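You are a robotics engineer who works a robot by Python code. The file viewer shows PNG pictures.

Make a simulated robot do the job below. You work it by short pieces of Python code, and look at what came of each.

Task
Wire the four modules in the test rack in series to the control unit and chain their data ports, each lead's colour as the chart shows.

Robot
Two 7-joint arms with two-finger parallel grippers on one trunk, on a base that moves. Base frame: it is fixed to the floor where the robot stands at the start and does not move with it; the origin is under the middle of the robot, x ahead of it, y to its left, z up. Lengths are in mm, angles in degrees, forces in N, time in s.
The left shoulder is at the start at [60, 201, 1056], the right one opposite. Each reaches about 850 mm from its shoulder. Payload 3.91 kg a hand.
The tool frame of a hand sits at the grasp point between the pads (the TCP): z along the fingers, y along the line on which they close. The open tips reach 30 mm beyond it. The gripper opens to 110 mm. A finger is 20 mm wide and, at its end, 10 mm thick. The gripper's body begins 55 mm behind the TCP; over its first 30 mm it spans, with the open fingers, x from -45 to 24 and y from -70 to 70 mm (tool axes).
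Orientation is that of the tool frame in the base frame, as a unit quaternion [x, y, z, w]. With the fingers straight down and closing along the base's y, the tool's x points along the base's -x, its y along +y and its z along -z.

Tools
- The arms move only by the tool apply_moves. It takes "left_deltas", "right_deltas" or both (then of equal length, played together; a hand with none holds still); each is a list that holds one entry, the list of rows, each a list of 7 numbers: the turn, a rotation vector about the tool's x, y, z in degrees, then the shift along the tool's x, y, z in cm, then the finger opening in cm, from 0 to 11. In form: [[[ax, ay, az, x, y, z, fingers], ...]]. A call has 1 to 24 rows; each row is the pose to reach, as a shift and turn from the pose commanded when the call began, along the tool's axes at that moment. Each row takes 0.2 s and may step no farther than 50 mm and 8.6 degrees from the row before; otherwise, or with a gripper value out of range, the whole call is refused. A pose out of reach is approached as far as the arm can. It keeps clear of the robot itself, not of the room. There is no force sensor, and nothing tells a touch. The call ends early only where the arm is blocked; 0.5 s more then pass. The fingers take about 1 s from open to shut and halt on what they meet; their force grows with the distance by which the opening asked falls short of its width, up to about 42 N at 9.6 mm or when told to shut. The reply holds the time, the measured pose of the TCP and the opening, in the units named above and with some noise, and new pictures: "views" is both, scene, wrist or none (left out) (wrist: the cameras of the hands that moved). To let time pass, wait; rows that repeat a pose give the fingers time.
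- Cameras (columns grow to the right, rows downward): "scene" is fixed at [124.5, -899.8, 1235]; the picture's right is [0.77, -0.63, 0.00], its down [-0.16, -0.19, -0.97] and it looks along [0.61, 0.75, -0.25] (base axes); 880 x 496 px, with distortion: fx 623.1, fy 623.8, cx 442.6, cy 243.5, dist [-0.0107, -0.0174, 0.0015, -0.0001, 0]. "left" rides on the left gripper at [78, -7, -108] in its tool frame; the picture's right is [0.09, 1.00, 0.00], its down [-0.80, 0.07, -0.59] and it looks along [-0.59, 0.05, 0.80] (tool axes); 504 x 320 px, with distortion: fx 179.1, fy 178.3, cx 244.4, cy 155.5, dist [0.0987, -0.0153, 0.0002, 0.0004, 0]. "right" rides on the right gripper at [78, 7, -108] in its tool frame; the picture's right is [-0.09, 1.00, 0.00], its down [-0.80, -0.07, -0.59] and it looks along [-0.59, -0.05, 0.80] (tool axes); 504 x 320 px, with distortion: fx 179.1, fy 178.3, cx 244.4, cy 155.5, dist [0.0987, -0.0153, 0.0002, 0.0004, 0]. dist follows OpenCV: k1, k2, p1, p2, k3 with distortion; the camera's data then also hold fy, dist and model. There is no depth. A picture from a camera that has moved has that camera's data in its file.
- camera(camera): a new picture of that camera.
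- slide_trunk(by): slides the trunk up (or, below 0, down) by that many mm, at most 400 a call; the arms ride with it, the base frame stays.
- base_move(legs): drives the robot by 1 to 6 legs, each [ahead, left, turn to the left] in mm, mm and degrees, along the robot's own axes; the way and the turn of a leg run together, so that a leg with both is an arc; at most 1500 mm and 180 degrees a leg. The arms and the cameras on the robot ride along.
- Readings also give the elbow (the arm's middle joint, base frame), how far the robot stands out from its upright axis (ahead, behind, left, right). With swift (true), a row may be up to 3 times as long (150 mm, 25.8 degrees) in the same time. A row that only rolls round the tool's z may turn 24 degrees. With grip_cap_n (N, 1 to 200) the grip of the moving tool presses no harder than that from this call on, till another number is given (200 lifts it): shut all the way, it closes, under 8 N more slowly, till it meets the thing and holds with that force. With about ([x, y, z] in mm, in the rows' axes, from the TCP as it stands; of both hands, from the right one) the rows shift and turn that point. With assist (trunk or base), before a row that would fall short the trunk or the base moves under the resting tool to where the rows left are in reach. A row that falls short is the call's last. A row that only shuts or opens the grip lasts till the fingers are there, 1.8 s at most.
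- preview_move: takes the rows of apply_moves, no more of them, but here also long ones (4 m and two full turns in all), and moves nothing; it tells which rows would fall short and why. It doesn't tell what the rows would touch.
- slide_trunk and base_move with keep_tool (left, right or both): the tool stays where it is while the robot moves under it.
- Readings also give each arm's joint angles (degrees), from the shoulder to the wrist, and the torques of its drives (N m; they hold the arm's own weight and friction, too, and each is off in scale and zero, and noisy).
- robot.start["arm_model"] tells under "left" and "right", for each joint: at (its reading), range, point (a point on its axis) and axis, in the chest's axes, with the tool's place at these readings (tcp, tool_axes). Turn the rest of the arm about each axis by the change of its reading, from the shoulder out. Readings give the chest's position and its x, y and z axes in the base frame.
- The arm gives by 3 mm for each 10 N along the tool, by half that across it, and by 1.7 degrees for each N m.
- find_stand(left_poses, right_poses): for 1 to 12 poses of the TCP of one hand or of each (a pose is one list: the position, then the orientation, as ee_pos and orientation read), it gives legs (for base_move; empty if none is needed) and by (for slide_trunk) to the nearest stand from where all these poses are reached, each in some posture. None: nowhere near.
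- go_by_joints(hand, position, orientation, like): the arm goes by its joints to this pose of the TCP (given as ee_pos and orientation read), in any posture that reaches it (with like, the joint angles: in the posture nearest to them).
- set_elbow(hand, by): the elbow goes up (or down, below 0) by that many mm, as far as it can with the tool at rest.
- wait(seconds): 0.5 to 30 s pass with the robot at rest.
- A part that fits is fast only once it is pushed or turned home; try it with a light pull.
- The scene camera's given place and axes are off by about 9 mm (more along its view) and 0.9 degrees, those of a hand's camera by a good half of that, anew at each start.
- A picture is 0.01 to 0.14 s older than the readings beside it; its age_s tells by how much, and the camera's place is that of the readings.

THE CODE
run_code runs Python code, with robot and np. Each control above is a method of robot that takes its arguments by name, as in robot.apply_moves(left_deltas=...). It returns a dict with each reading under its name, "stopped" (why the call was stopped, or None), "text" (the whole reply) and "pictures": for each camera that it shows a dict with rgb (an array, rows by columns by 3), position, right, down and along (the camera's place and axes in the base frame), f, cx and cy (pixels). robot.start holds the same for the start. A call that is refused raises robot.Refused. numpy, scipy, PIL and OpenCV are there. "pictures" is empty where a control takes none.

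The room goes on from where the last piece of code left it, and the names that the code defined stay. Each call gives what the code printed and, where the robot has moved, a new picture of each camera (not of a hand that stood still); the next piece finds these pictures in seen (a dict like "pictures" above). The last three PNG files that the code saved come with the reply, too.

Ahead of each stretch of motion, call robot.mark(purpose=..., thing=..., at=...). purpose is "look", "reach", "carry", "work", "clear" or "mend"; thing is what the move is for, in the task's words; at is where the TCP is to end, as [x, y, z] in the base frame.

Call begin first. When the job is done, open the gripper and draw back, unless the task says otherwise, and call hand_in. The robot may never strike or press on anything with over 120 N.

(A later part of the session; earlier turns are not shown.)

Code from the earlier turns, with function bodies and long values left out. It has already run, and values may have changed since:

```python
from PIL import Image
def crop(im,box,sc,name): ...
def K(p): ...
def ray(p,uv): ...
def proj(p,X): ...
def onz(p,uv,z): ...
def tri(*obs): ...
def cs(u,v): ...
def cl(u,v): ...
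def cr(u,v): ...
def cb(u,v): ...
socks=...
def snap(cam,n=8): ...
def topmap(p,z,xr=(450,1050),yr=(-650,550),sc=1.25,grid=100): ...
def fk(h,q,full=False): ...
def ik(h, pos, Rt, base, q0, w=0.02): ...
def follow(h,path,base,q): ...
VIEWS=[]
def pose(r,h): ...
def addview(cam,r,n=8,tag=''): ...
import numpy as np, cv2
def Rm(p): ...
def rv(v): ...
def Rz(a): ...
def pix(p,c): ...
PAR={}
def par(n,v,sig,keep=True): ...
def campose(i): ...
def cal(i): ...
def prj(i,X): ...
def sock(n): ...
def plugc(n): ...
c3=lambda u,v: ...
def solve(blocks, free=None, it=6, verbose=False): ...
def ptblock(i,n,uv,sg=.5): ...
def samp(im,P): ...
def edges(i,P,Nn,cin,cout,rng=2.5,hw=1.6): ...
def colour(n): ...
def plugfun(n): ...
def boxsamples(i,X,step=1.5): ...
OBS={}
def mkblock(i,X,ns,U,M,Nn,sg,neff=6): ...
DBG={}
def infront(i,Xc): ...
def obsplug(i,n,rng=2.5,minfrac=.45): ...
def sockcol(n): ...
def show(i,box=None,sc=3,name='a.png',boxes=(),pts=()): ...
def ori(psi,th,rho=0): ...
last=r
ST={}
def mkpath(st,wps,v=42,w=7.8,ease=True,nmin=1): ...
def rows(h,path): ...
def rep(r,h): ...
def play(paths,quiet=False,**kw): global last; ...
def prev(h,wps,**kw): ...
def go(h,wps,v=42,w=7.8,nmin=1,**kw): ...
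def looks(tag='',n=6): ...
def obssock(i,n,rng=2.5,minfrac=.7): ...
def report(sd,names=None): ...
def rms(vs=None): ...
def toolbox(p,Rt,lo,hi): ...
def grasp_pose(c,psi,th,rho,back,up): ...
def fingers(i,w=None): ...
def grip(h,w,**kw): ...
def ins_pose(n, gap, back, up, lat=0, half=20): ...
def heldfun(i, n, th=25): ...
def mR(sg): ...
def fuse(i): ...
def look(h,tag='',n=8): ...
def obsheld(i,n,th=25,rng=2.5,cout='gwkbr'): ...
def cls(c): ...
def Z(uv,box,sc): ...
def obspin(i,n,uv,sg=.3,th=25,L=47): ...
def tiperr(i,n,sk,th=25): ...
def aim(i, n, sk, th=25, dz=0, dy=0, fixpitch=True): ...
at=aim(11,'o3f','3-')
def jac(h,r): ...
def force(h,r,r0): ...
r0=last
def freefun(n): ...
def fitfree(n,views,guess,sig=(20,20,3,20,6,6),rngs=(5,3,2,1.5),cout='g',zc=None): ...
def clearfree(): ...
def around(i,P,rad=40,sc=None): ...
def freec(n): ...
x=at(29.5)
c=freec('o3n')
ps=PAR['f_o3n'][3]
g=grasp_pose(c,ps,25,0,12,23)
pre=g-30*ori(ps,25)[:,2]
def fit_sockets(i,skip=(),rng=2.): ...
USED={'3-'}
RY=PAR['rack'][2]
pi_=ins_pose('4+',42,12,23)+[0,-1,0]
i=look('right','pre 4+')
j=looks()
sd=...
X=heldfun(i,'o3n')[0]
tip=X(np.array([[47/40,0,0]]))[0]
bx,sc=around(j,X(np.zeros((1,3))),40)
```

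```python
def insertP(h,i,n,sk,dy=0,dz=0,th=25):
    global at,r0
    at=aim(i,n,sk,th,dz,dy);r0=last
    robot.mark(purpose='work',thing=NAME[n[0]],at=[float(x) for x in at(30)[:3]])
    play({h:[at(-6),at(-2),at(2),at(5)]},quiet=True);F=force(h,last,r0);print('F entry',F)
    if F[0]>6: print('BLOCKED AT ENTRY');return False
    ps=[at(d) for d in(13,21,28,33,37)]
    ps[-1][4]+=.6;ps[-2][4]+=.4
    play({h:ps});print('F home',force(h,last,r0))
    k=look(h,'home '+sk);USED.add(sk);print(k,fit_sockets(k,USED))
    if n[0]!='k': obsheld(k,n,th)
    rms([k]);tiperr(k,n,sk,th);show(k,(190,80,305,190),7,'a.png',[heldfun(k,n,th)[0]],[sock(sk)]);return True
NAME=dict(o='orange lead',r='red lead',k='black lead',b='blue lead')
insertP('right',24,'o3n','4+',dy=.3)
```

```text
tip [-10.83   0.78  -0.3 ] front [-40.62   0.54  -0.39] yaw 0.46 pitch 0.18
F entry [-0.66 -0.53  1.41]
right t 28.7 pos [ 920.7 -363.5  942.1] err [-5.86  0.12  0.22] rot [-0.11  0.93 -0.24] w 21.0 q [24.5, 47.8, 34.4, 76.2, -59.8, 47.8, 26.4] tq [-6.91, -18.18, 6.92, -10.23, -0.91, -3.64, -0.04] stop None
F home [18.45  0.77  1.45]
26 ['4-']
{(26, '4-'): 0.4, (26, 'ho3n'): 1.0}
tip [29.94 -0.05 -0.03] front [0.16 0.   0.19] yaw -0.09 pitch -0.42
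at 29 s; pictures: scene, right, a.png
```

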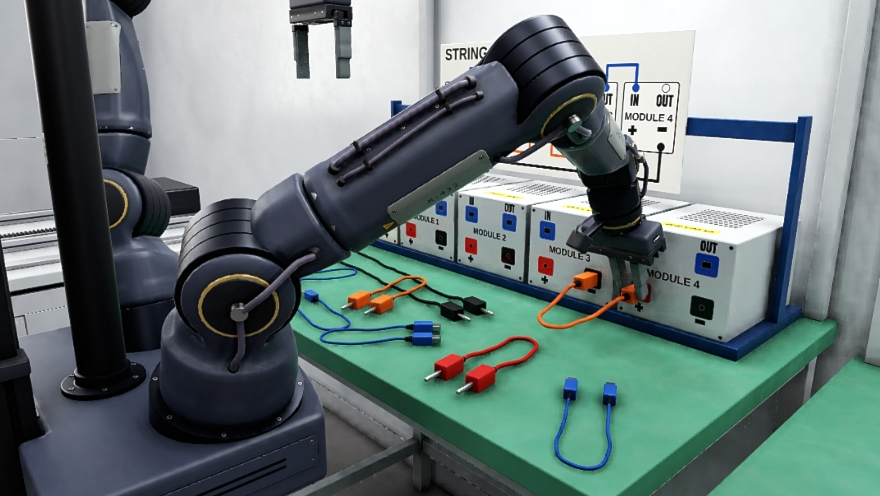

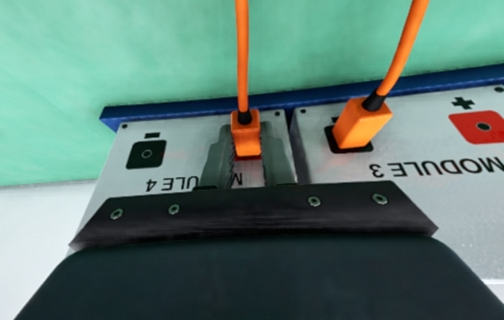

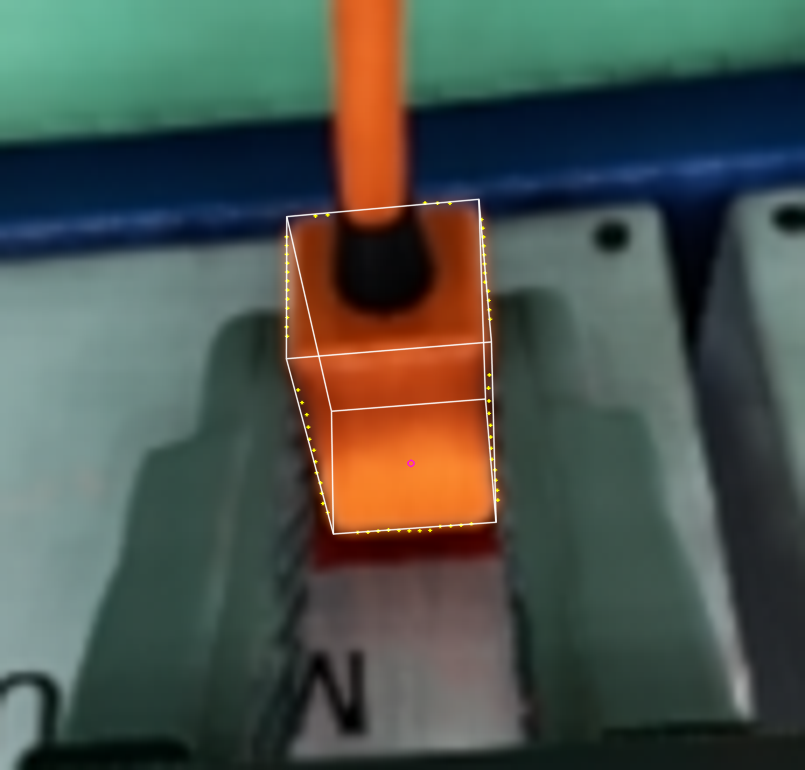

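```python
sd=solve(list(OBS.values()),it=3);report(sd,['cam_left','cam_right','cam_scene','rack','table','sock','p_o2r','p_o2l'])
def both(wl,wr,**kw):
    pl=mkpath(ST['left'],wl,**kw);pr=mkpath(ST['right'],wr,**kw);return play({'left':pl,'right':pr})
ps=PAR['p_o2r'][2]-360;g=grasp_pose(plugc('o2r'),ps,25,0,12,23);pre=g-50*ori(ps,25)[:,2];print(g,pre)
wl=[(670,-10,1080,-90,15,0,60),(*pre,ps,25,0,38)]
prev('left',wl+[(*g,ps,25,0,38),(780,-20,970,-90,25,0,38),(*ins_pose('1-',42,12,23),4,25,0,38),(*ins_pose('1-',-5,12,23),4,25,0,38)])
robot.mark(purpose='clear',thing='orange lead',at=[680,-520,1100])
x=at(30.5);x[6]=40;play({'right':[x]},quiet=True)
robot.mark(purpose='reach',thing='orange lead',at=[float(x) for x in g])
both(wl,[(895,-368,985,4,25,0,40),(800,-430,1060,20,20,0,40),(680,-520,1100,45,15,0,40)])
iL=look('left','pre o2r');iR=look('right','watch');j=looks();print(iL,iR,j)
show(iL,(80,0,440,200),4,'a.png',[plugfun(n)[0] for n in('o2r','o2l')]+fingers(iL))
show(iR,(0,0,504,200),3,'b.png')
```

```text
cam_scene [2.89 1.24 1.45 0.1  0.91 0.5 ] [1.04 1.09 1.09 0.03 0.06 0.03]
cam_left [-3.26  2.15  2.18  0.   -0.04  0.07] [0.96 1.13 1.01 0.09 0.07 0.06]
cam_right [-0.14  3.3   0.43 -0.02  0.51 -0.14] [0.29 0.75 0.53 0.06 0.05 0.04]
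table [855.01] [0.93]
rack [928.46 -32.07   4.15] [0.52 0.51 0.06]
sock [189.92  99.94  63.65 128.43] [0.24 0.21 0.21 0.24]
p_o2l [656.27   6.24 204.68] [0.62 0.63 1.32]
p_o2r [675.75 -37.38 204.1 ] [0.59 0.59 1.24]
[686.7  -32.48 888.06] [705.99 -23.86 933.38]
45 rows: every row is in reach
left t 35.4 pos [705.4 -23.8 934.1] err [-0.59  0.06  0.72] rot [ 0.08  0.16 -0.13] w 38.0 q [-4.6, 47.3, 12.5, 83.6, -13.1, 75.9, -133.8] tq [-5.54, -16.02, 3.42, -4.13, 0.33, 0.22, 0.06] stop None
right t 35.4 pos [ 680.7 -520.1 1100.4] err [ 0.7 -0.1  0.4] rot [-0.13  0.02  0.05] w 39.7 q [83.6, 6.8, 63.3, 91.2, -11.8, 71.7, -62.6] tq [-1.96, -9.41, 2.92, -6.06, 0.16, -0.06, -0.03] stop None
27 28 29
at 35 s; pictures: scene, right, left, a.png, b.png
```

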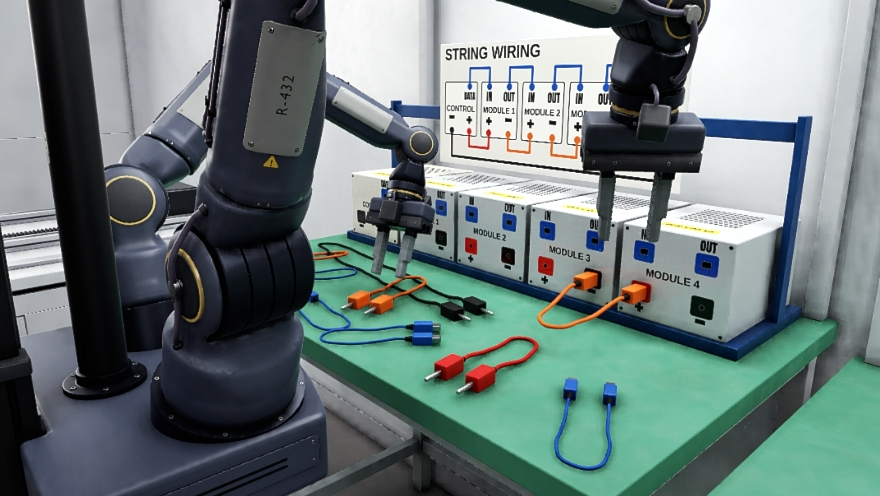

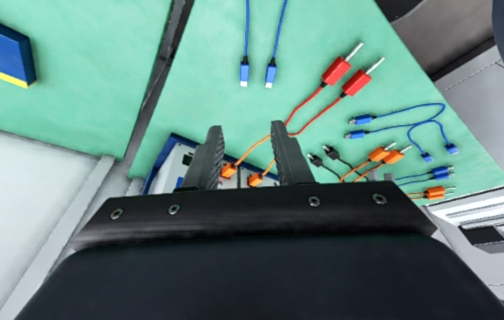

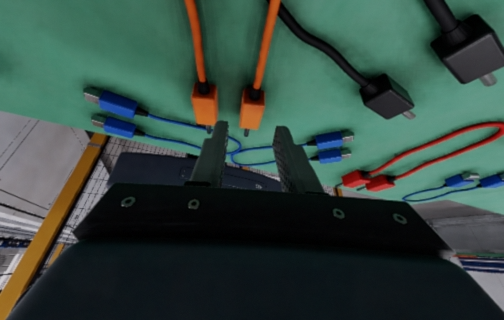

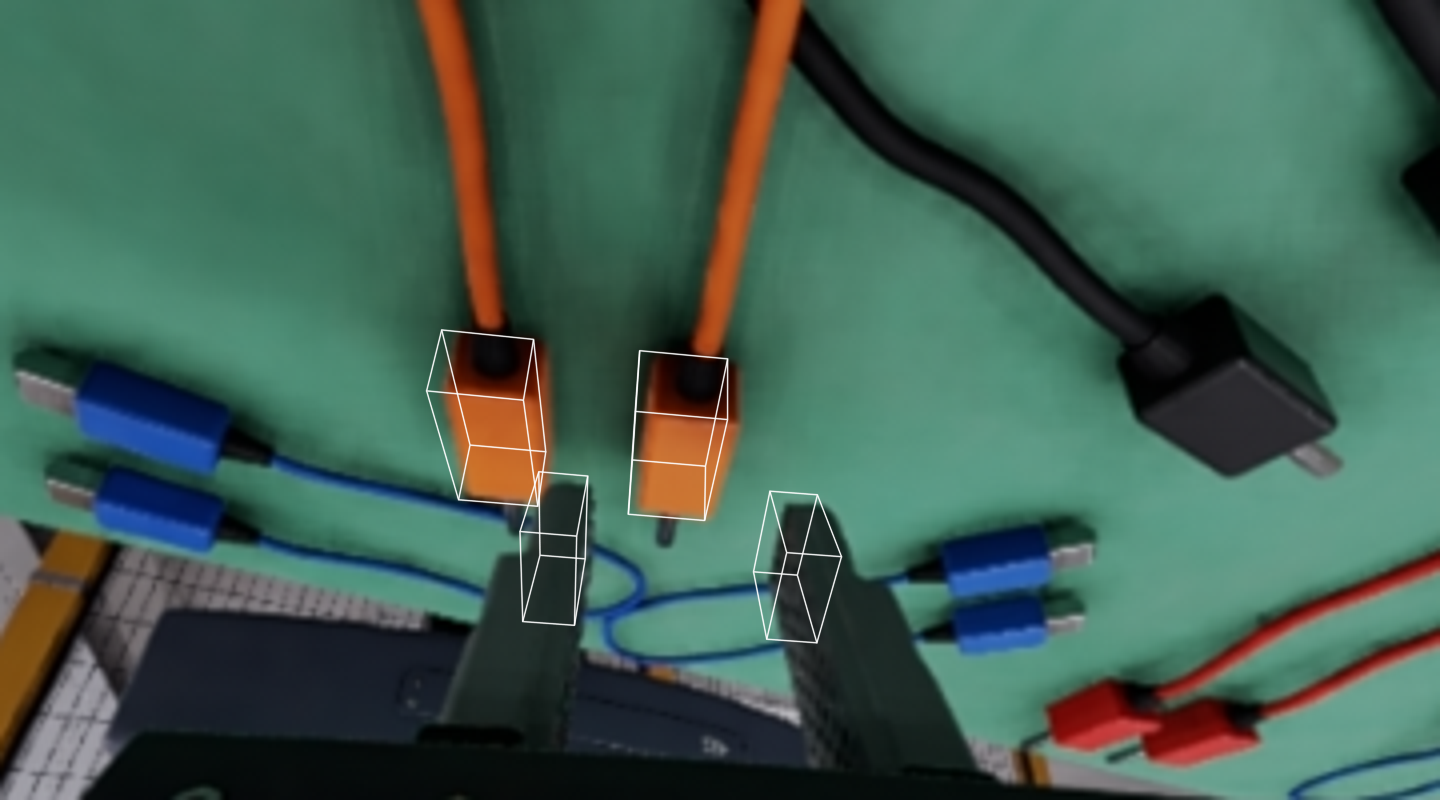

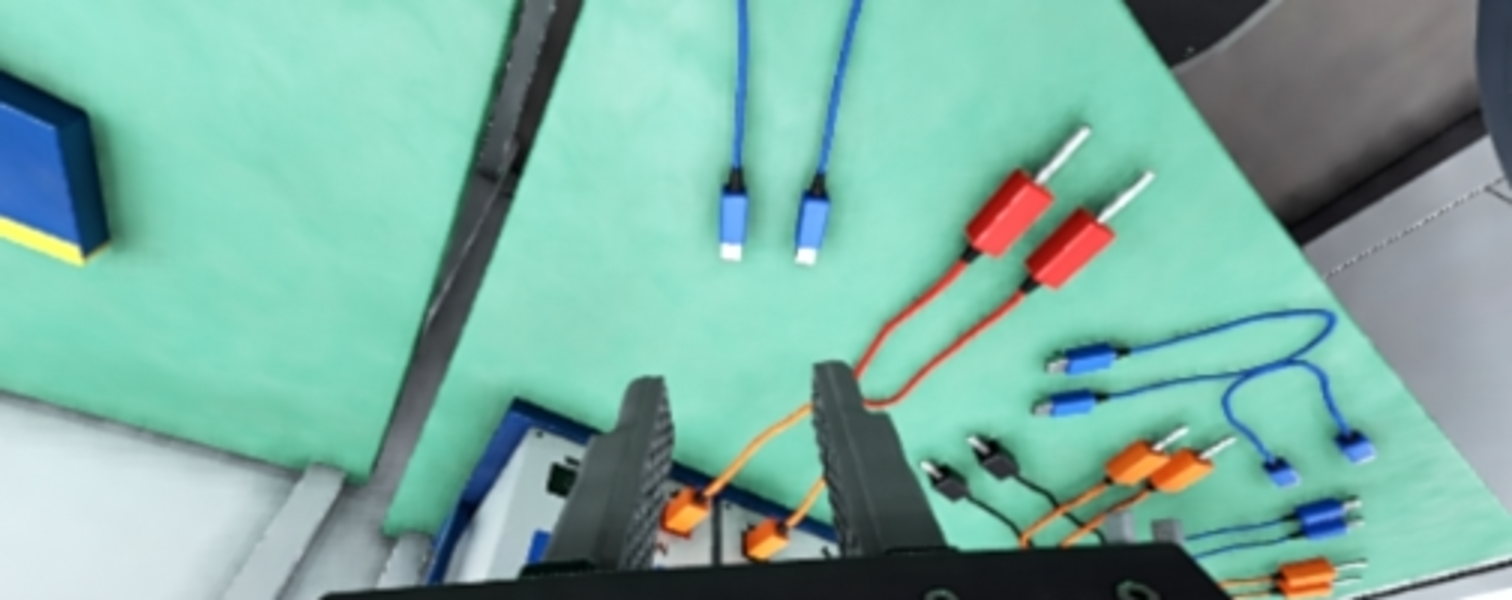

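```python
for it in range(3):
    for n in('o2r','o2l','b2f','b2n','b3l','b3r'): obsplug(27,n,4.5 if it<1 else 2,.3)
    for n in('b4l','b4r','b3l','b3r'): obsplug(28,n,2,.4)
    sd=solve(list(OBS.values()),it=3)
report(sd,['cam_left','cam_right','cam_scene','rack','table','sock','p_o2r','p_o2l','v27','v28']);rms([27,28])
show(27,(80,40,440,200),4,'a.png',[plugfun(n)[0] for n in('o2r','o2l','b2f','b3l')]+fingers(27))
print(VIEWS[27]['tcp']+PAR['v27'][:3]-ST['left'][:3])
```

```text
cam_scene [3.51 1.43 2.29 0.1  0.92 0.51] [0.88 1.03 0.81 0.03 0.05 0.03]
cam_left [-4.97  2.42  2.19  0.   -0.1   0.07] [0.5  0.94 0.69 0.08 0.06 0.05]
cam_right [-0.15  3.29  0.65  0.    0.52 -0.14] [0.28 0.73 0.47 0.05 0.04 0.03]
table [855.22] [0.86]
rack [928.45 -32.56   4.17] [0.39 0.35 0.05]
sock [189.72  99.85  63.53 128.24] [0.18 0.19 0.19 0.21]
p_o2l [656.59   5.43 202.68] [0.45 0.37 0.58]
p_o2r [675.99 -38.24 202.48] [0.42 0.36 0.6 ]
v27 [-0.12  0.44  0.42 -0.02 -0.   -0.01] [0.54 0.54 0.46 0.05 0.06 0.05]
v28 [-0.45  0.15 -0.19  0.02  0.02 -0.03] [0.42 0.43 0.47 0.05 0.06 0.05]
{(27, 'o2r'): 1.5, (27, 'o2l'): 0.7, (27, 'b2f'): 1.1, (27, 'b2n'): 0.6, (27, 'b3l'): 1.2, (27, 'b3r'): 1.4, (28, 'b4l'): 1.2, (28, 'b4r'): 1.7, (28, 'b3l'): 1.7, (28, 'b3r'): 1.9}
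[-0.87  0.7   1.49]
at 35 s; pictures: a.png
```

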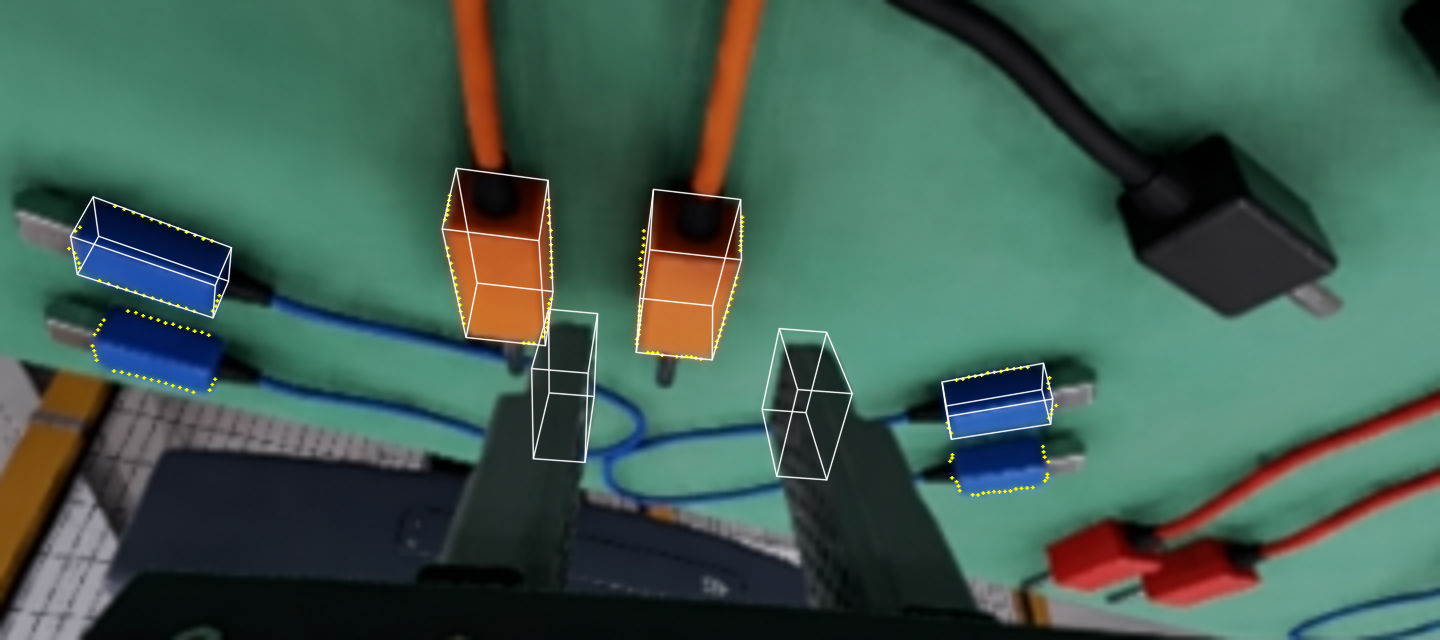

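```python
ps=PAR['p_o2r'][2]-360;g=grasp_pose(plugc('o2r'),ps,25,0,12,23)-[-.5,.3,.7]
go('left',[(*g,ps,25,0,38)],v=20)
grip('left',0)
RY=PAR['rack'][2]
pi_=ins_pose('1-',42,12,23)
robot.mark(purpose='carry',thing='orange lead',at=[float(x) for x in ins_pose('1-',0,12,23)])
go('left',[(700,-40,950,-148,25,0,0),(775,-35,1000,-90,25,0,0),(825,50,985,-30,25,0,0),(*pi_,RY,25,0,0)],v=40,w=7.5)
def preins(h,n,sk,th=25,h0=(12.5,0,-23.3),scene=True,box=None):
    i=look(h,'pre '+sk);j=looks();VIEWS[j]['hand']=i;print(i,j,fit_sockets(i,USED|{sk},3))
    par('h_'+n,[*h0,0,0,0],[1.5,.5,1.2,2,1.5,1],keep=False)
    for it in range(3):
        obsheld(i,n,th,3 if it<2 else 1.5)
        if scene: obsheld(j,n,th,1.5)
        sd=solve([b for k,b in OBS.items() if k[0] in(i,j)],free=['v%d'%i,'h_'+n],it=4)
    report(sd,['h_'+n,'v%d'%i]);rms([i,j]);tiperr(i,n,sk,th);showheld(i,j,n,sk,th);return i,j
WB={'right':(215,95,280,185),'left':(215,95,280,185)}
def showheld(i,j,n,sk,th=25):
    X=heldfun(i,n,th)[0];tip=X(np.array([[47/40 if n[0]!='b' else TIPD,0,0]]))[0]
    show(i,WB[VIEWS[i]['cam']],10,'a.png',[X],[sock(sk),tip])
    bx,sc=around(j,X(np.zeros((1,3))),32);print(bx,sc);show(j,bx,sc,'b.png',[X],[sock(sk),tip])
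i,j=preins('left','o2r','1-')
```

```text
left t 36.6 pos [687.9 -32.5 886.5] err [ 0.32  1.45 -1.04] rot [0.18 0.13 0.27] w 38.0 q [-4.2, 50.7, 12.1, 88.6, -14.9, 68.1, -133.5] tq [-5.2, -15.66, 3.03, -3.52, 0.27, 0.32, 0.03] stop None
left t 37.6 pos [688.1 -32.5 886.8] err [ 0.52  1.45 -0.74] rot [ 0.02  0.3  -0.31] w 20.9 q [-4.3, 50.8, 12.2, 88.4, -15.0, 68.5, -133.8] tq [-5.49, -15.59, 3.18, -3.71, 0.27, 0.33, 0.03] stop None
left t 42.7 pos [844.9 101.3 942.4] err [ 0.41 -0.29  0.64] rot [ 0.19 -0.06 -0.25] w 20.4 q [-27.3, 43.3, -35.6, 91.1, 6.8, 26.3, -4.3] tq [-5.65, -13.42, -0.83, -5.63, -0.03, -0.47, 0.05] stop None
30 31 ['C+', '1+', '2+', '2-']
v30 [ 0.04 -0.42  0.2  -0.05 -0.01 -0.01] [0.08 0.14 0.11 0.03 0.06 0.04]
h_o2r [ 12.89   0.64 -23.43   0.2    0.37   0.73] [0.43 0.14 0.29 0.8  0.51 0.68]
{(30, 'C+'): 0.4, (30, '1+'): 0.4, (30, '2+'): 0.4, (30, '2-'): 0.3, (30, 'ho2r'): 1.4, (31, 'ho2r'): 1.3}
tip [-10.85   0.56   0.27] front [-40.64   0.53   0.13] yaw 0.06 pitch 0.27
(386, 216, 450, 267) 12.5
at 43 s; pictures: scene, left, a.png, b.png
```

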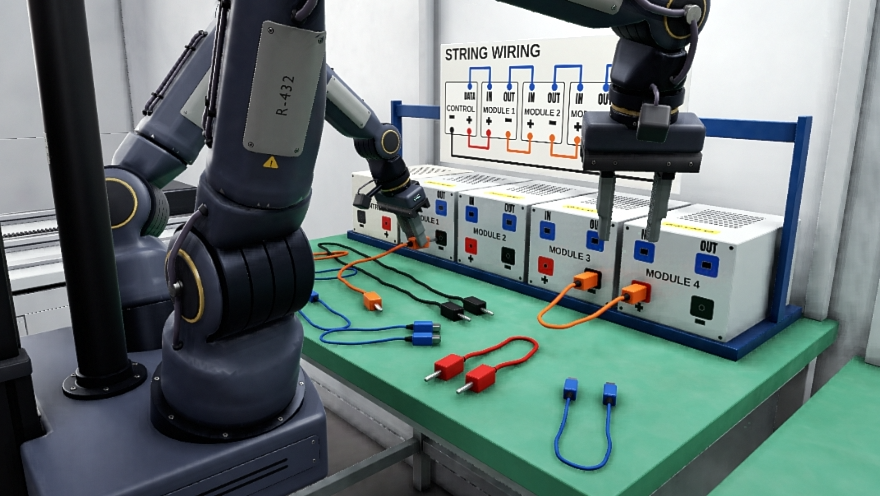

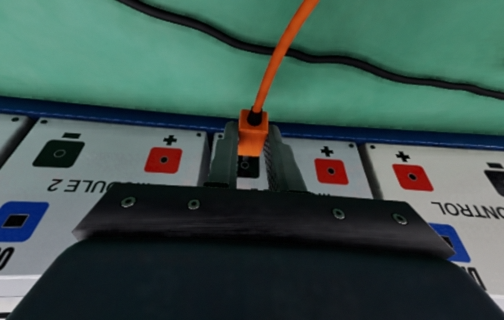

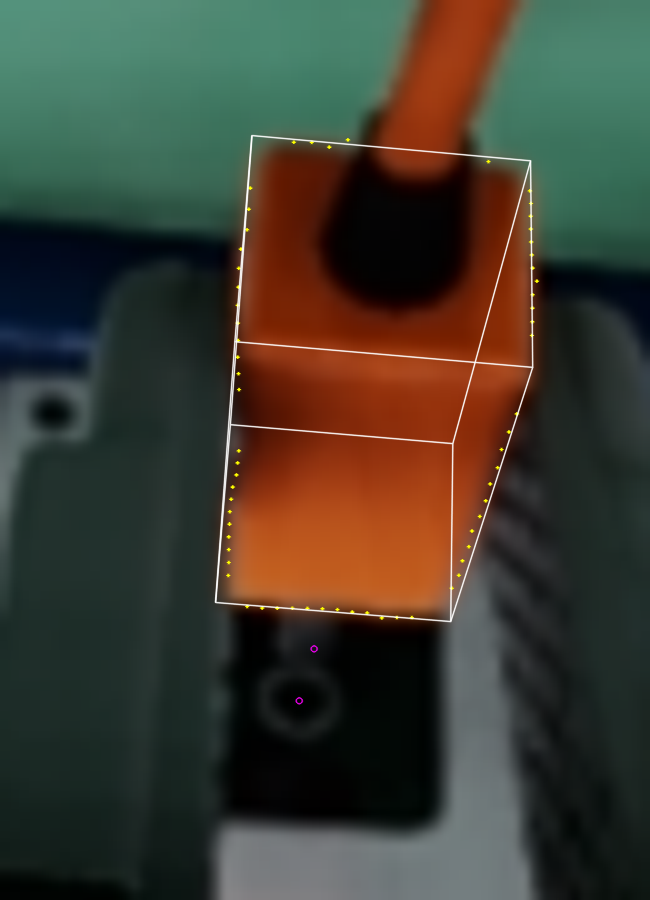

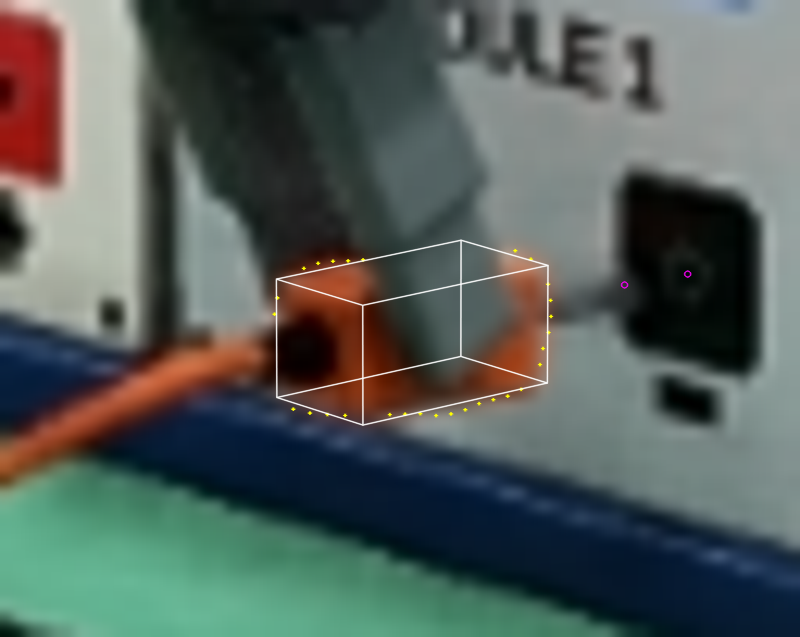

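```python
def zoom(i,P,rad,name,sc=20,lo=None,hi=None,pts=()):
    u=prj(i,P)[0];box=(int(u[0]-rad),int(u[1]-rad),int(u[0]+rad)+1,int(u[1]+rad)+1)
    im=VIEWS[i]['f32'][box[1]:box[3],box[0]:box[2]];im=cv2.resize(im,None,fx=sc,fy=sc,interpolation=cv2.INTER_CUBIC)
    lo=np.percentile(im,1) if lo is None else lo;hi=np.percentile(im,85) if hi is None else hi
    I=(np.clip((im-lo)/(hi-lo),0,1)**.7*255).astype(np.uint8).copy()
    for Q in pts:
        q=(prj(i,Q)[0]-box[:2]+.5)*sc-.5;print('  mark',q.round());cv2.drawMarker(I,tuple(q.round().astype(int)),(255,0,255),cv2.MARKER_CROSS,14,1)
    if name: Image.fromarray(I).save(name)
    return box,I
def pinzoom(i,j,n,sk,th=25):
    global ZB
    X=heldfun(i,n,th)[0];tip=X(np.array([[47/40 if n[0]!='b' else TIPD,0,0]]))[0]
    b1,I1=zoom(i,tip,14,None,pts=[tip,sock(sk)]);b2,I2=zoom(j,tip,14,None,pts=[tip,sock(sk)]);ZB=(b1,b2)
    H=min(len(I1),len(I2));Image.fromarray(np.hstack([I1[:H,:580],I2[:H,:580]])).save('c.png')
pinzoom(i,j,'o2r','1-')
```

```text
mark [308. 297.]
  mark [278. 401.]
  mark [299. 295.]
  mark [400. 278.]
at 43 s; pictures: c.png
```

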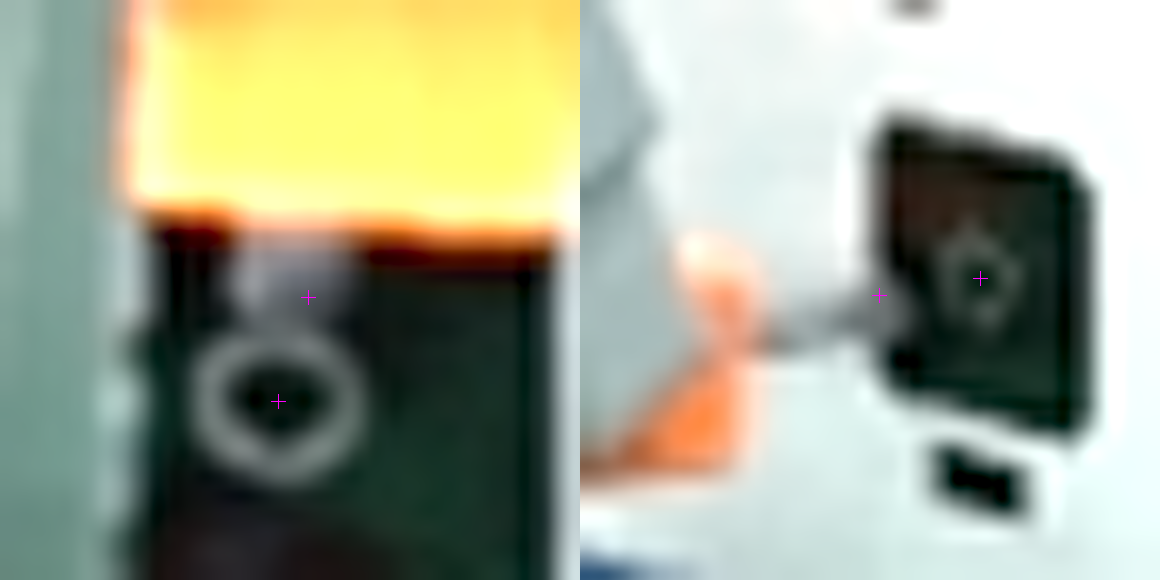

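```python
def addpin(i,j,n,sk,uw,us=None,th=25,glob=False):
    obspin(i,n,Z(uw,ZB[0],20),np.array([.15,.35]),th)
    if us is not None: obspin(j,n,Z(us,ZB[1],20),np.array([.8,.4]),th)
    if glob: sd=solve(list(OBS.values()),it=3);report(sd,['cam_left','cam_right','rack','table'])
    else: sd=solve([b for k,b in OBS.items() if k[0] in(i,j)],free=['v%d'%i,'h_'+n],it=4)
    report(sd,['h_'+n,'v%d'%i]);rms([i,j]);tiperr(i,n,sk,th)
addpin(i,j,'o2r','1-',(293,282),(300,303),glob=True)
insertP('left',i,'o2r','1-')
```

```text
cam_left [-5.24  2.4   2.09  0.   -0.11  0.09] [0.36 0.73 0.53 0.07 0.05 0.04]
cam_right [-0.16  3.24  0.67  0.01  0.51 -0.14] [0.27 0.62 0.42 0.05 0.04 0.03]
table [855.16] [0.73]
rack [928.41 -32.5    4.18] [0.33 0.3  0.04]
v30 [ 0.01 -0.15  0.13 -0.03 -0.01  0.  ] [0.43 0.39 0.38 0.04 0.06 0.05]
h_o2r [ 12.77   0.25 -23.36  -0.61  -0.41   0.71] [0.56 0.32 0.73 0.48 0.22 0.68]
{(30, 'C+'): 0.3, (30, '1+'): 0.4, (30, '2+'): 0.4, (30, '2-'): 0.3, (30, 'ho2r'): 1.8, (31, 'ho2r'): 1.3, (30, 'pino2r'): 0.4, (31, 'pino2r'): 0.2}
tip [-10.93  -0.3   -0.38] front [-40.71   0.07  -0.1 ] yaw -0.72 pitch -0.54
tip [-10.93  -0.3   -0.38] front [-40.71   0.07  -0.1 ] yaw -0.72 pitch -0.54
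F entry [ 0.41 -0.43  0.16]
left t 45.7 pos [884.5 104.4 942. ] err [-7.61 -0.18  0.44] rot [0.33 0.83 0.14] w 20.4 q [-24.2, 49.0, -34.6, 80.3, 7.6, 30.9, -3.1] tq [-6.96, -15.87, -0.25, -10.9, 0.25, -3.43, 0.04] stop None
F home [15.48 -1.5   0.51]
32 ['C+', '1+', '2+']
{(32, 'C+'): 0.5, (32, '1+'): 0.4, (32, '2+'): 0.5, (32, 'ho2r'): 2.1}
tip [30.08  0.11  0.44] front [ 0.3  -0.07  0.58] yaw 0.35 pitch -0.27
at 46 s; pictures: scene, left, a.png
```

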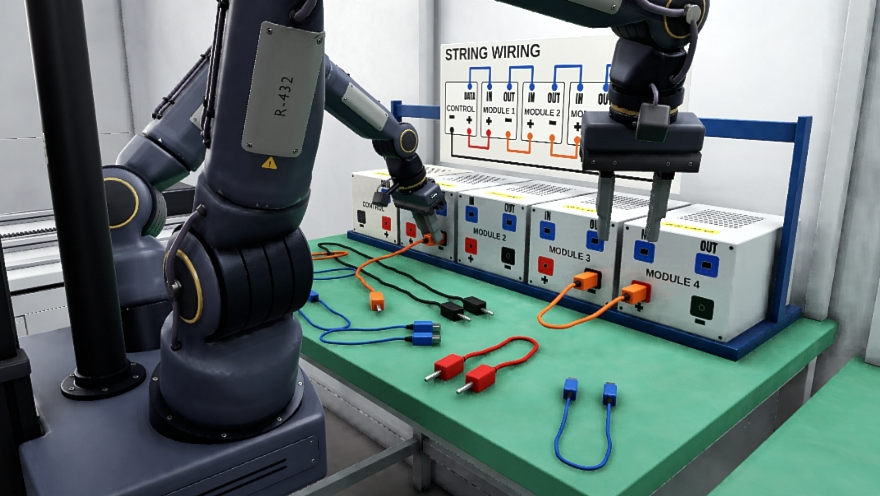

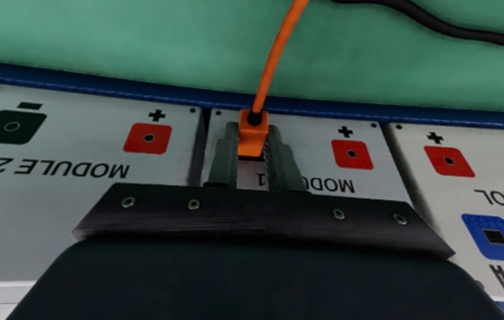

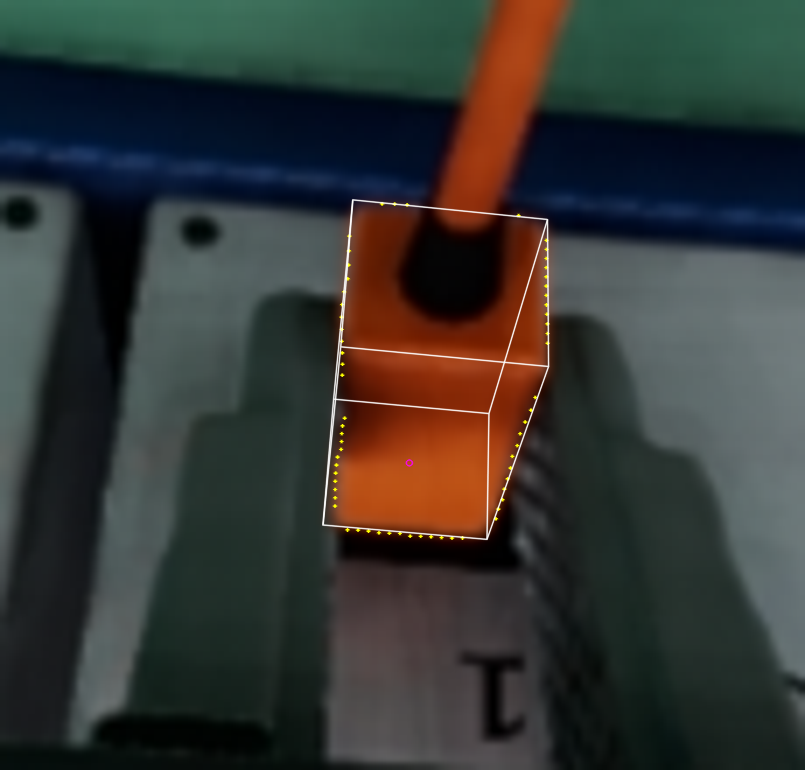

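```python
j=looks(n=10);k=look('right','watch')
for n in('b4l','b4r','b3l','b3r'): obsplug(k,n,2,.4)
solve([b for kk,b in OBS.items() if kk[0]==k],free=['v%d'%k])
c=onz(cal(j),(377,301),865);print(c)
X=fitfree('o2l',[j,k],(c[0],c[1],-120),sig=(20,20,1,20,3,3))
show(j,*around(j,X(np.zeros((1,3))),45),'a.png',[X]);show(k,*around(k,X(np.zeros((1,3))),45),'b.png',[X]);clearfree()
```

```text
[677.63 -20.55 865.  ]
o2l [ 677.71  -18.58    9.81 -117.16   -1.01    0.31] [0.43 0.86 0.41 0.72 1.15 1.52] [0.8, 0.9]
at 46 s; pictures: a.png, b.png
```

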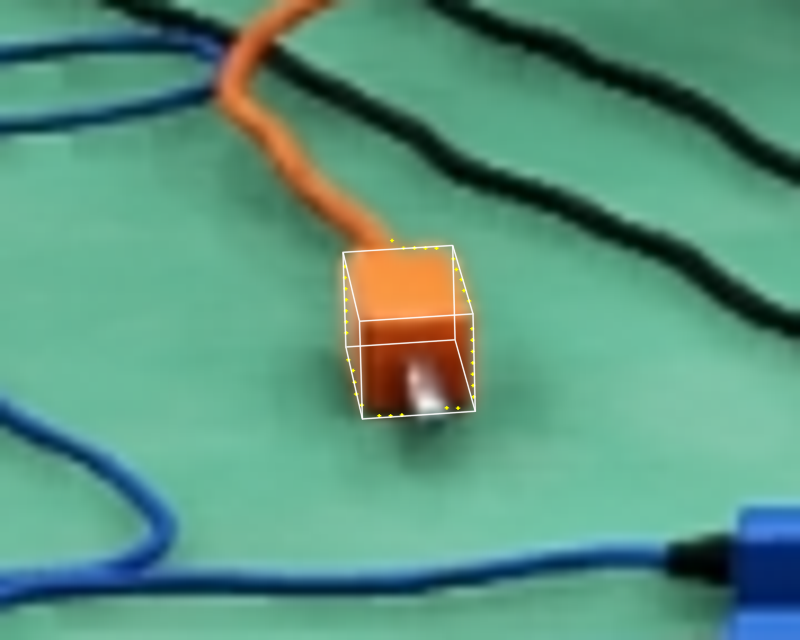

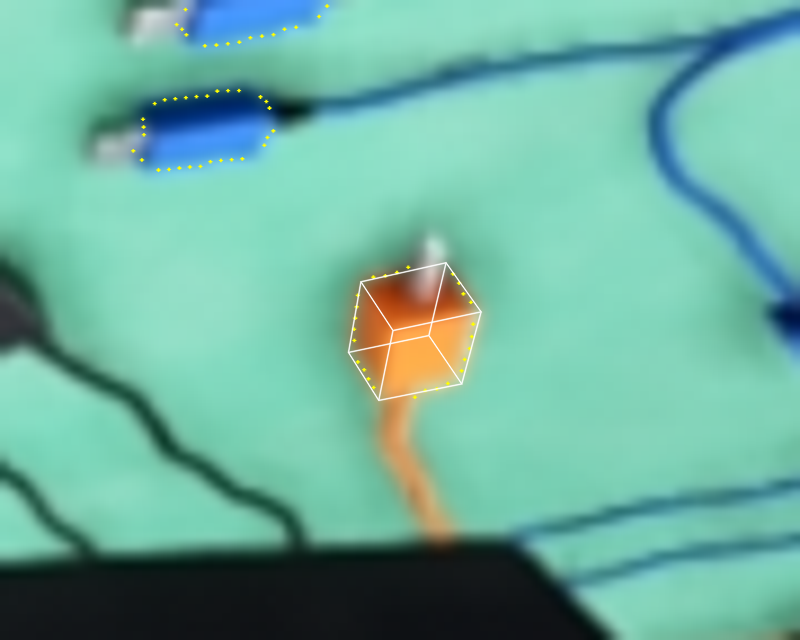

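```python
def release(h,d=30.5,w=40,thing='orange lead'):
    x=at(d);x[6]=w
    up=x.copy();up[:3]-=36*ori(x[3],x[4])[:,2]
    robot.mark(purpose='clear',thing=thing,at=[float(a) for a in up[:3]]);play({h:[x]},quiet=True);return tuple(up)
def reachP(h,n,ps,c,via,th=25,back=12,up=23,w=38,v=40,hgt=35):
    g=grasp_pose(c,ps,th,0,back,up);pre=g-hgt*ori(ps,th)[:,2]
    robot.mark(purpose='reach',thing=NAME[n[0]],at=[float(x) for x in g])
    p1=mkpath(ST[h],list(via)+[(*pre,ps,th,0,w)],v=v)
    p2=[np.r_[pre+(g-pre)*u,ps,th,0,w] for u in(.5,.85,1)]
    play({h:np.vstack([p1,p2])})
    i=look(h,'at '+n);X=freefun(n)[0] if 'f_'+n in PAR else plugfun(n)[0]
    show(i,(150,40,350,190),4,'a.png',[X]+fingers(i));return i
up=release('left')
c=freec('o2l');c[2]=PAR['table'][0]+10
reachP('left','o2l',PAR['f_o2l'][3],c,[up,(790,60,1000,-45,25,0,40)])
```

```text
left t 51.1 pos [683.1  -6.1 888.1] err [-0.08  1.81 -0.06] rot [ 0.06  0.08 -0.01] w 37.8 q [-0.7, 41.2, 5.0, 100.7, -0.6, 50.4, -113.2] tq [-4.75, -13.7, 2.69, -3.65, 0.3, 0.28, 0.01] stop None
at 51 s; pictures: scene, left, a.png
```

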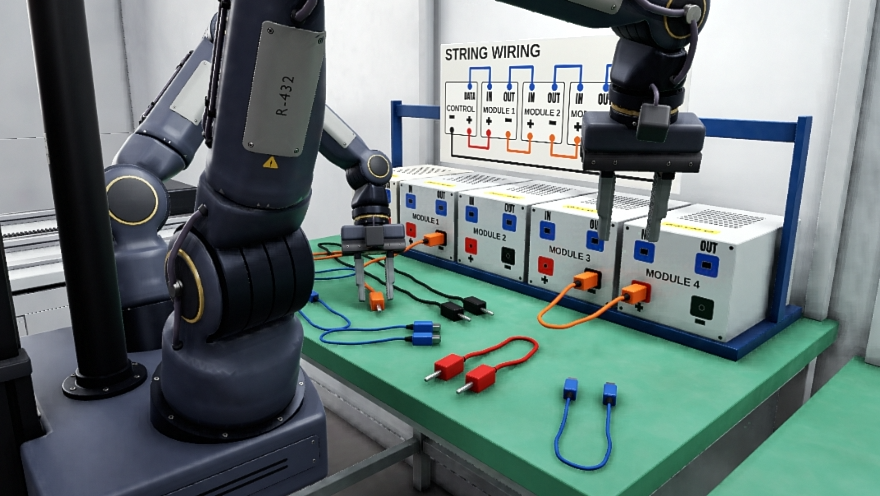

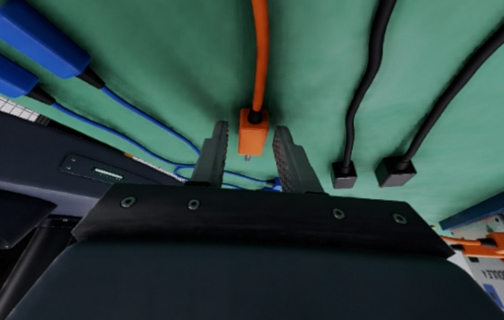

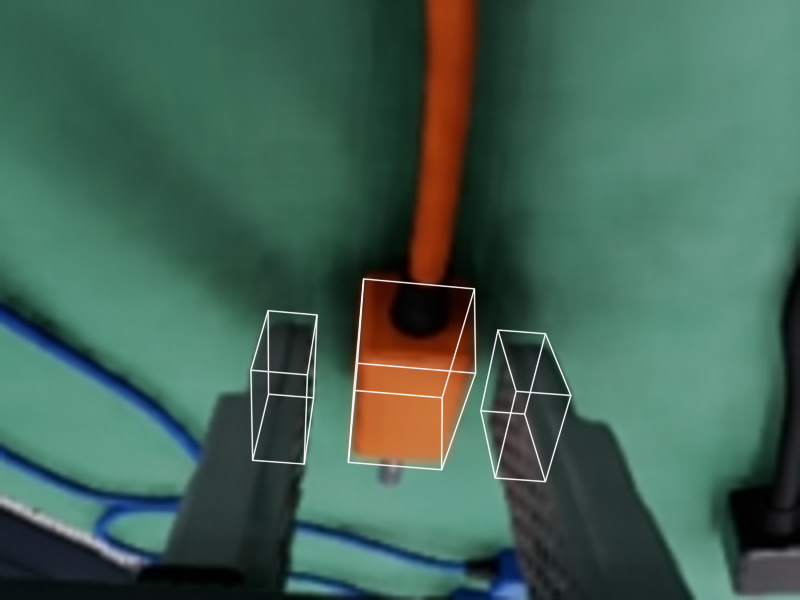

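```python
def obsheld(i,n,th=25,rng=2.5,cout='gwkbr'):
    X,ns=heldfun(i,n,th);U,Nn=boxsamples(i,X);col=colour(n)
    if VIEWS[i]['cam']=='left':
        keep=~((U[:,1]<-.49)&(U[:,2]>.49));U=U[keep];Nn=Nn[keep]
    M,ok=edges(i,prj(i,X(U)),Nn,col,[c for c in cout if c!=col]+['x'],rng)
    if ok.sum()<4: OBS.pop((i,'h'+n),None);return 0
    f,ns2,c,w=mkblock(i,X,ns,U[ok],M[ok],Nn[ok],.3,8)
    OBS[(i,'h'+n)]=(f,list(dict.fromkeys(ns2)),c,w);DBG[(i,'h'+n)]=M[ok];return ok.mean()
grip('left',0)
pi_=ins_pose('2+',42,12,23)
robot.mark(purpose='carry',thing='orange lead',at=[float(x) for x in ins_pose('2+',0,12,23)])
go('left',[(700,-15,935,-105,25,0,0),(780,-25,960,-50,25,0,0),(*pi_,RY+.5,25,0,0)],v=40,w=7.5)
i,j=preins('left','o2l','2+');pinzoom(i,j,'o2l','2+')
```

```text
left t 52.1 pos [682.7  -6.6 888.4] err [-0.48  1.31  0.24] rot [ 0.    0.18 -0.02] w 20.8 q [-0.7, 41.2, 5.0, 100.7, -0.6, 50.5, -113.1] tq [-4.59, -12.98, 2.23, -3.66, 0.18, 0.1, 0.03] stop None
left t 56.2 pos [850.8  10.7 942.1] err [-0.17 -1.19  0.39] rot [ 0.19 -0.42 -0.17] w 21.0 q [-41.8, 52.0, -43.5, 88.4, 14.9, 28.3, 2.4] tq [-5.16, -14.58, -1.69, -5.19, -0.07, -0.61, 0.01] stop None
36 37 ['1+', '2-', '3+']
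v36 [ 0.08 -0.8   0.53 -0.04 -0.01  0.03] [0.1  0.16 0.12 0.03 0.06 0.04]
h_o2l [ 12.91   0.45 -25.45  -0.4    0.48   0.54] [0.46 0.12 0.32 1.25 0.45 0.65]
{(36, '1+'): 0.5, (36, '2-'): 0.3, (36, '3+'): 0.4, (36, 'ho2l'): 1.2, (37, 'ho2l'): 1.2}
tip [-10.45  -0.32  -1.18] front [-40.23  -0.76  -1.22] yaw 0.84 pitch 0.07
(417, 225, 481, 276) 12.5
  mark [292. 297.]
  mark [275. 422.]
  mark [308. 293.]
  mark [401. 259.]
at 56 s; pictures: scene, left, a.png, b.png, c.png
```

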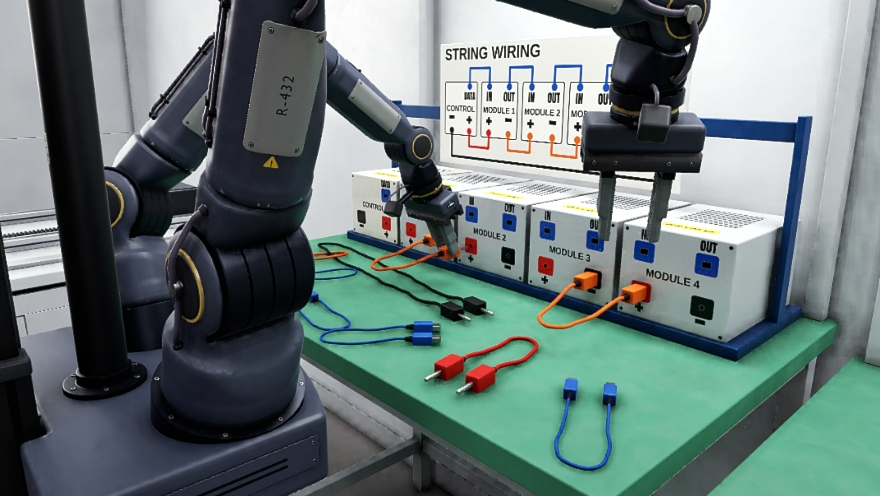

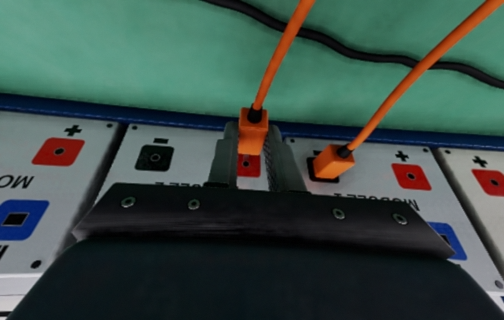

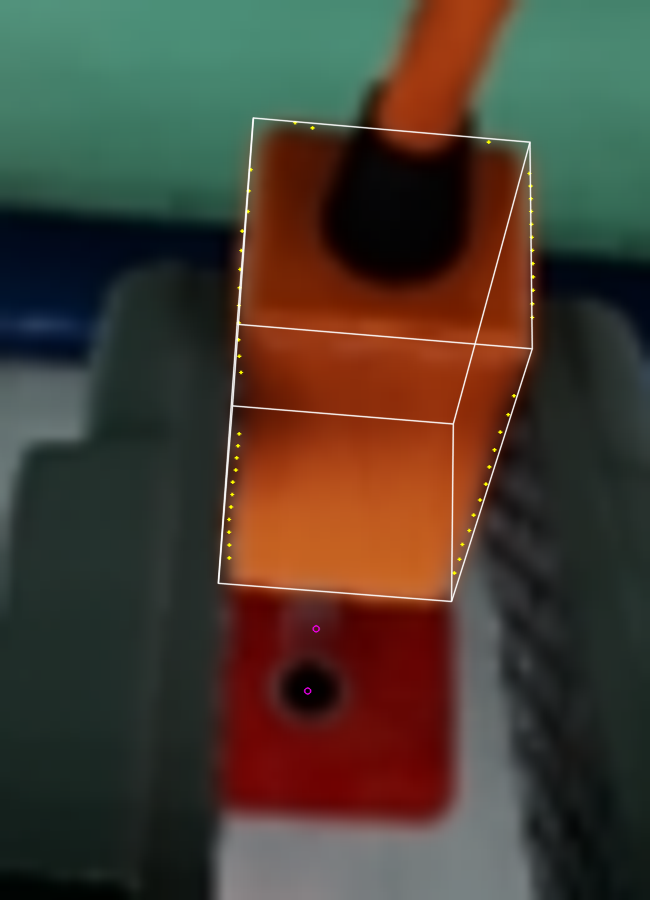

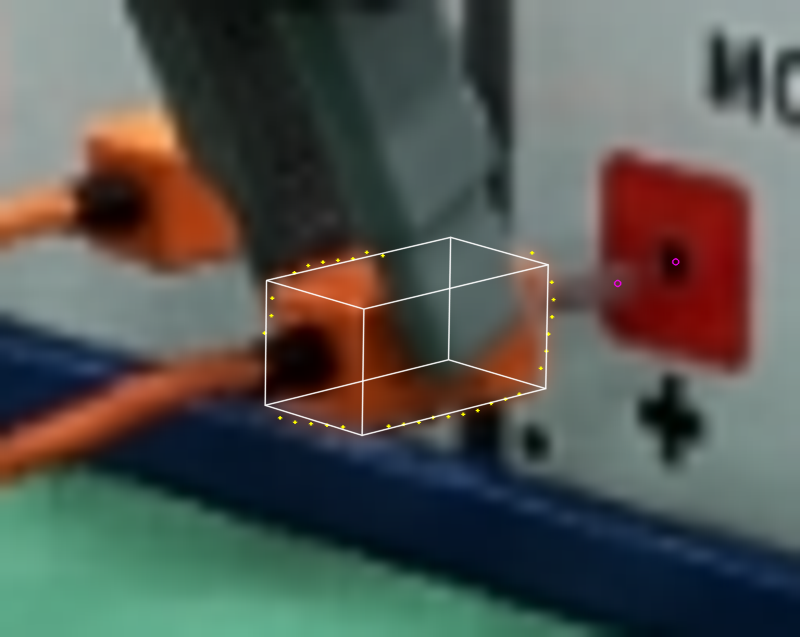

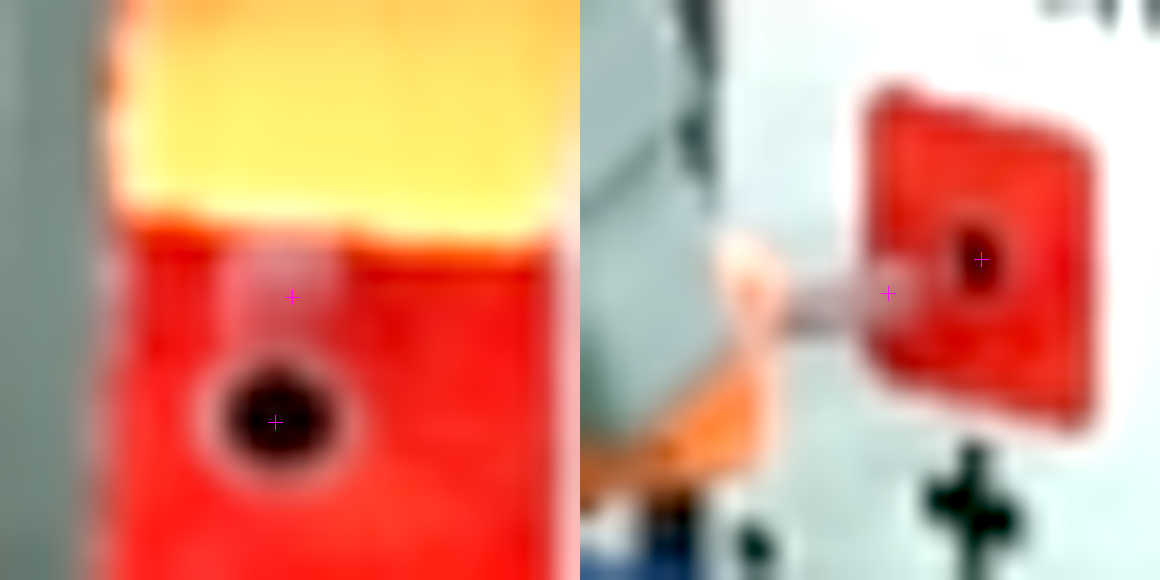

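```python
def obsheld(i,n,th=25,rng=2.5,cout='gwkbr'):
    X,ns=heldfun(i,n,th);U,Nn=boxsamples(i,X);col=colour(n)
    if VIEWS[i]['cam']=='left':
        keep=~((U[:,1]<-.49)&(U[:,0]>-.49));U=U[keep];Nn=Nn[keep]
    M,ok=edges(i,prj(i,X(U)),Nn,col,[c for c in cout if c!=col]+['x'],rng)
    if ok.sum()<4: OBS.pop((i,'h'+n),None);return 0
    f,ns2,c,w=mkblock(i,X,ns,U[ok],M[ok],Nn[ok],.3,8)
    OBS[(i,'h'+n)]=(f,list(dict.fromkeys(ns2)),c,w);DBG[(i,'h'+n)]=M[ok];return ok.mean()
obsheld(i,'o2l',25,1.5);obsheld(30,'o2r',25,1.5);obsheld(32,'o2r',25,1.5)
addpin(i,j,'o2l','2+',(280,294),(308,296))
insertP('left',i,'o2l','2+',dy=.1)
```

```text
v36 [ 0.08 -0.81  0.51 -0.04 -0.02  0.03] [0.1  0.16 0.12 0.03 0.06 0.04]
h_o2l [ 12.67   0.24 -25.23  -0.65  -0.1    0.61] [0.4  0.09 0.28 0.45 0.17 0.68]
{(36, '1+'): 0.5, (36, '2-'): 0.3, (36, '3+'): 0.4, (36, 'ho2l'): 0.6, (37, 'ho2l'): 1.2, (36, 'pino2l'): 0.1, (37, 'pino2l'): 0.2}
tip [-10.68  -1.05  -1.2 ] front [-40.46  -1.18  -1.11] yaw 0.26 pitch -0.18
tip [-10.68  -1.05  -1.2 ] front [-40.46  -1.18  -1.11] yaw 0.26 pitch -0.18
F entry [0.04 1.13 1.39]
left t 58.5 pos [891.6  14.6 943.7] err [-6.75 -2.18  0.98] rot [-0.01  0.82 -0.41] w 21.0 q [-36.0, 56.2, -41.4, 77.0, 15.0, 34.3, 1.4] tq [-3.39, -16.94, -4.15, -10.11, -0.23, -3.53, 0.09] stop None
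F home [15.52  1.65  0.41]
38 ['1+', '2-']
{(38, '1+'): 0.4, (38, '2-'): 0.4, (38, 'ho2l'): 1.2}
tip [29.92  0.31 -0.52] front [ 0.14  0.46 -0.12] yaw -0.29 pitch -0.77
at 58 s; pictures: scene, left, a.png
```

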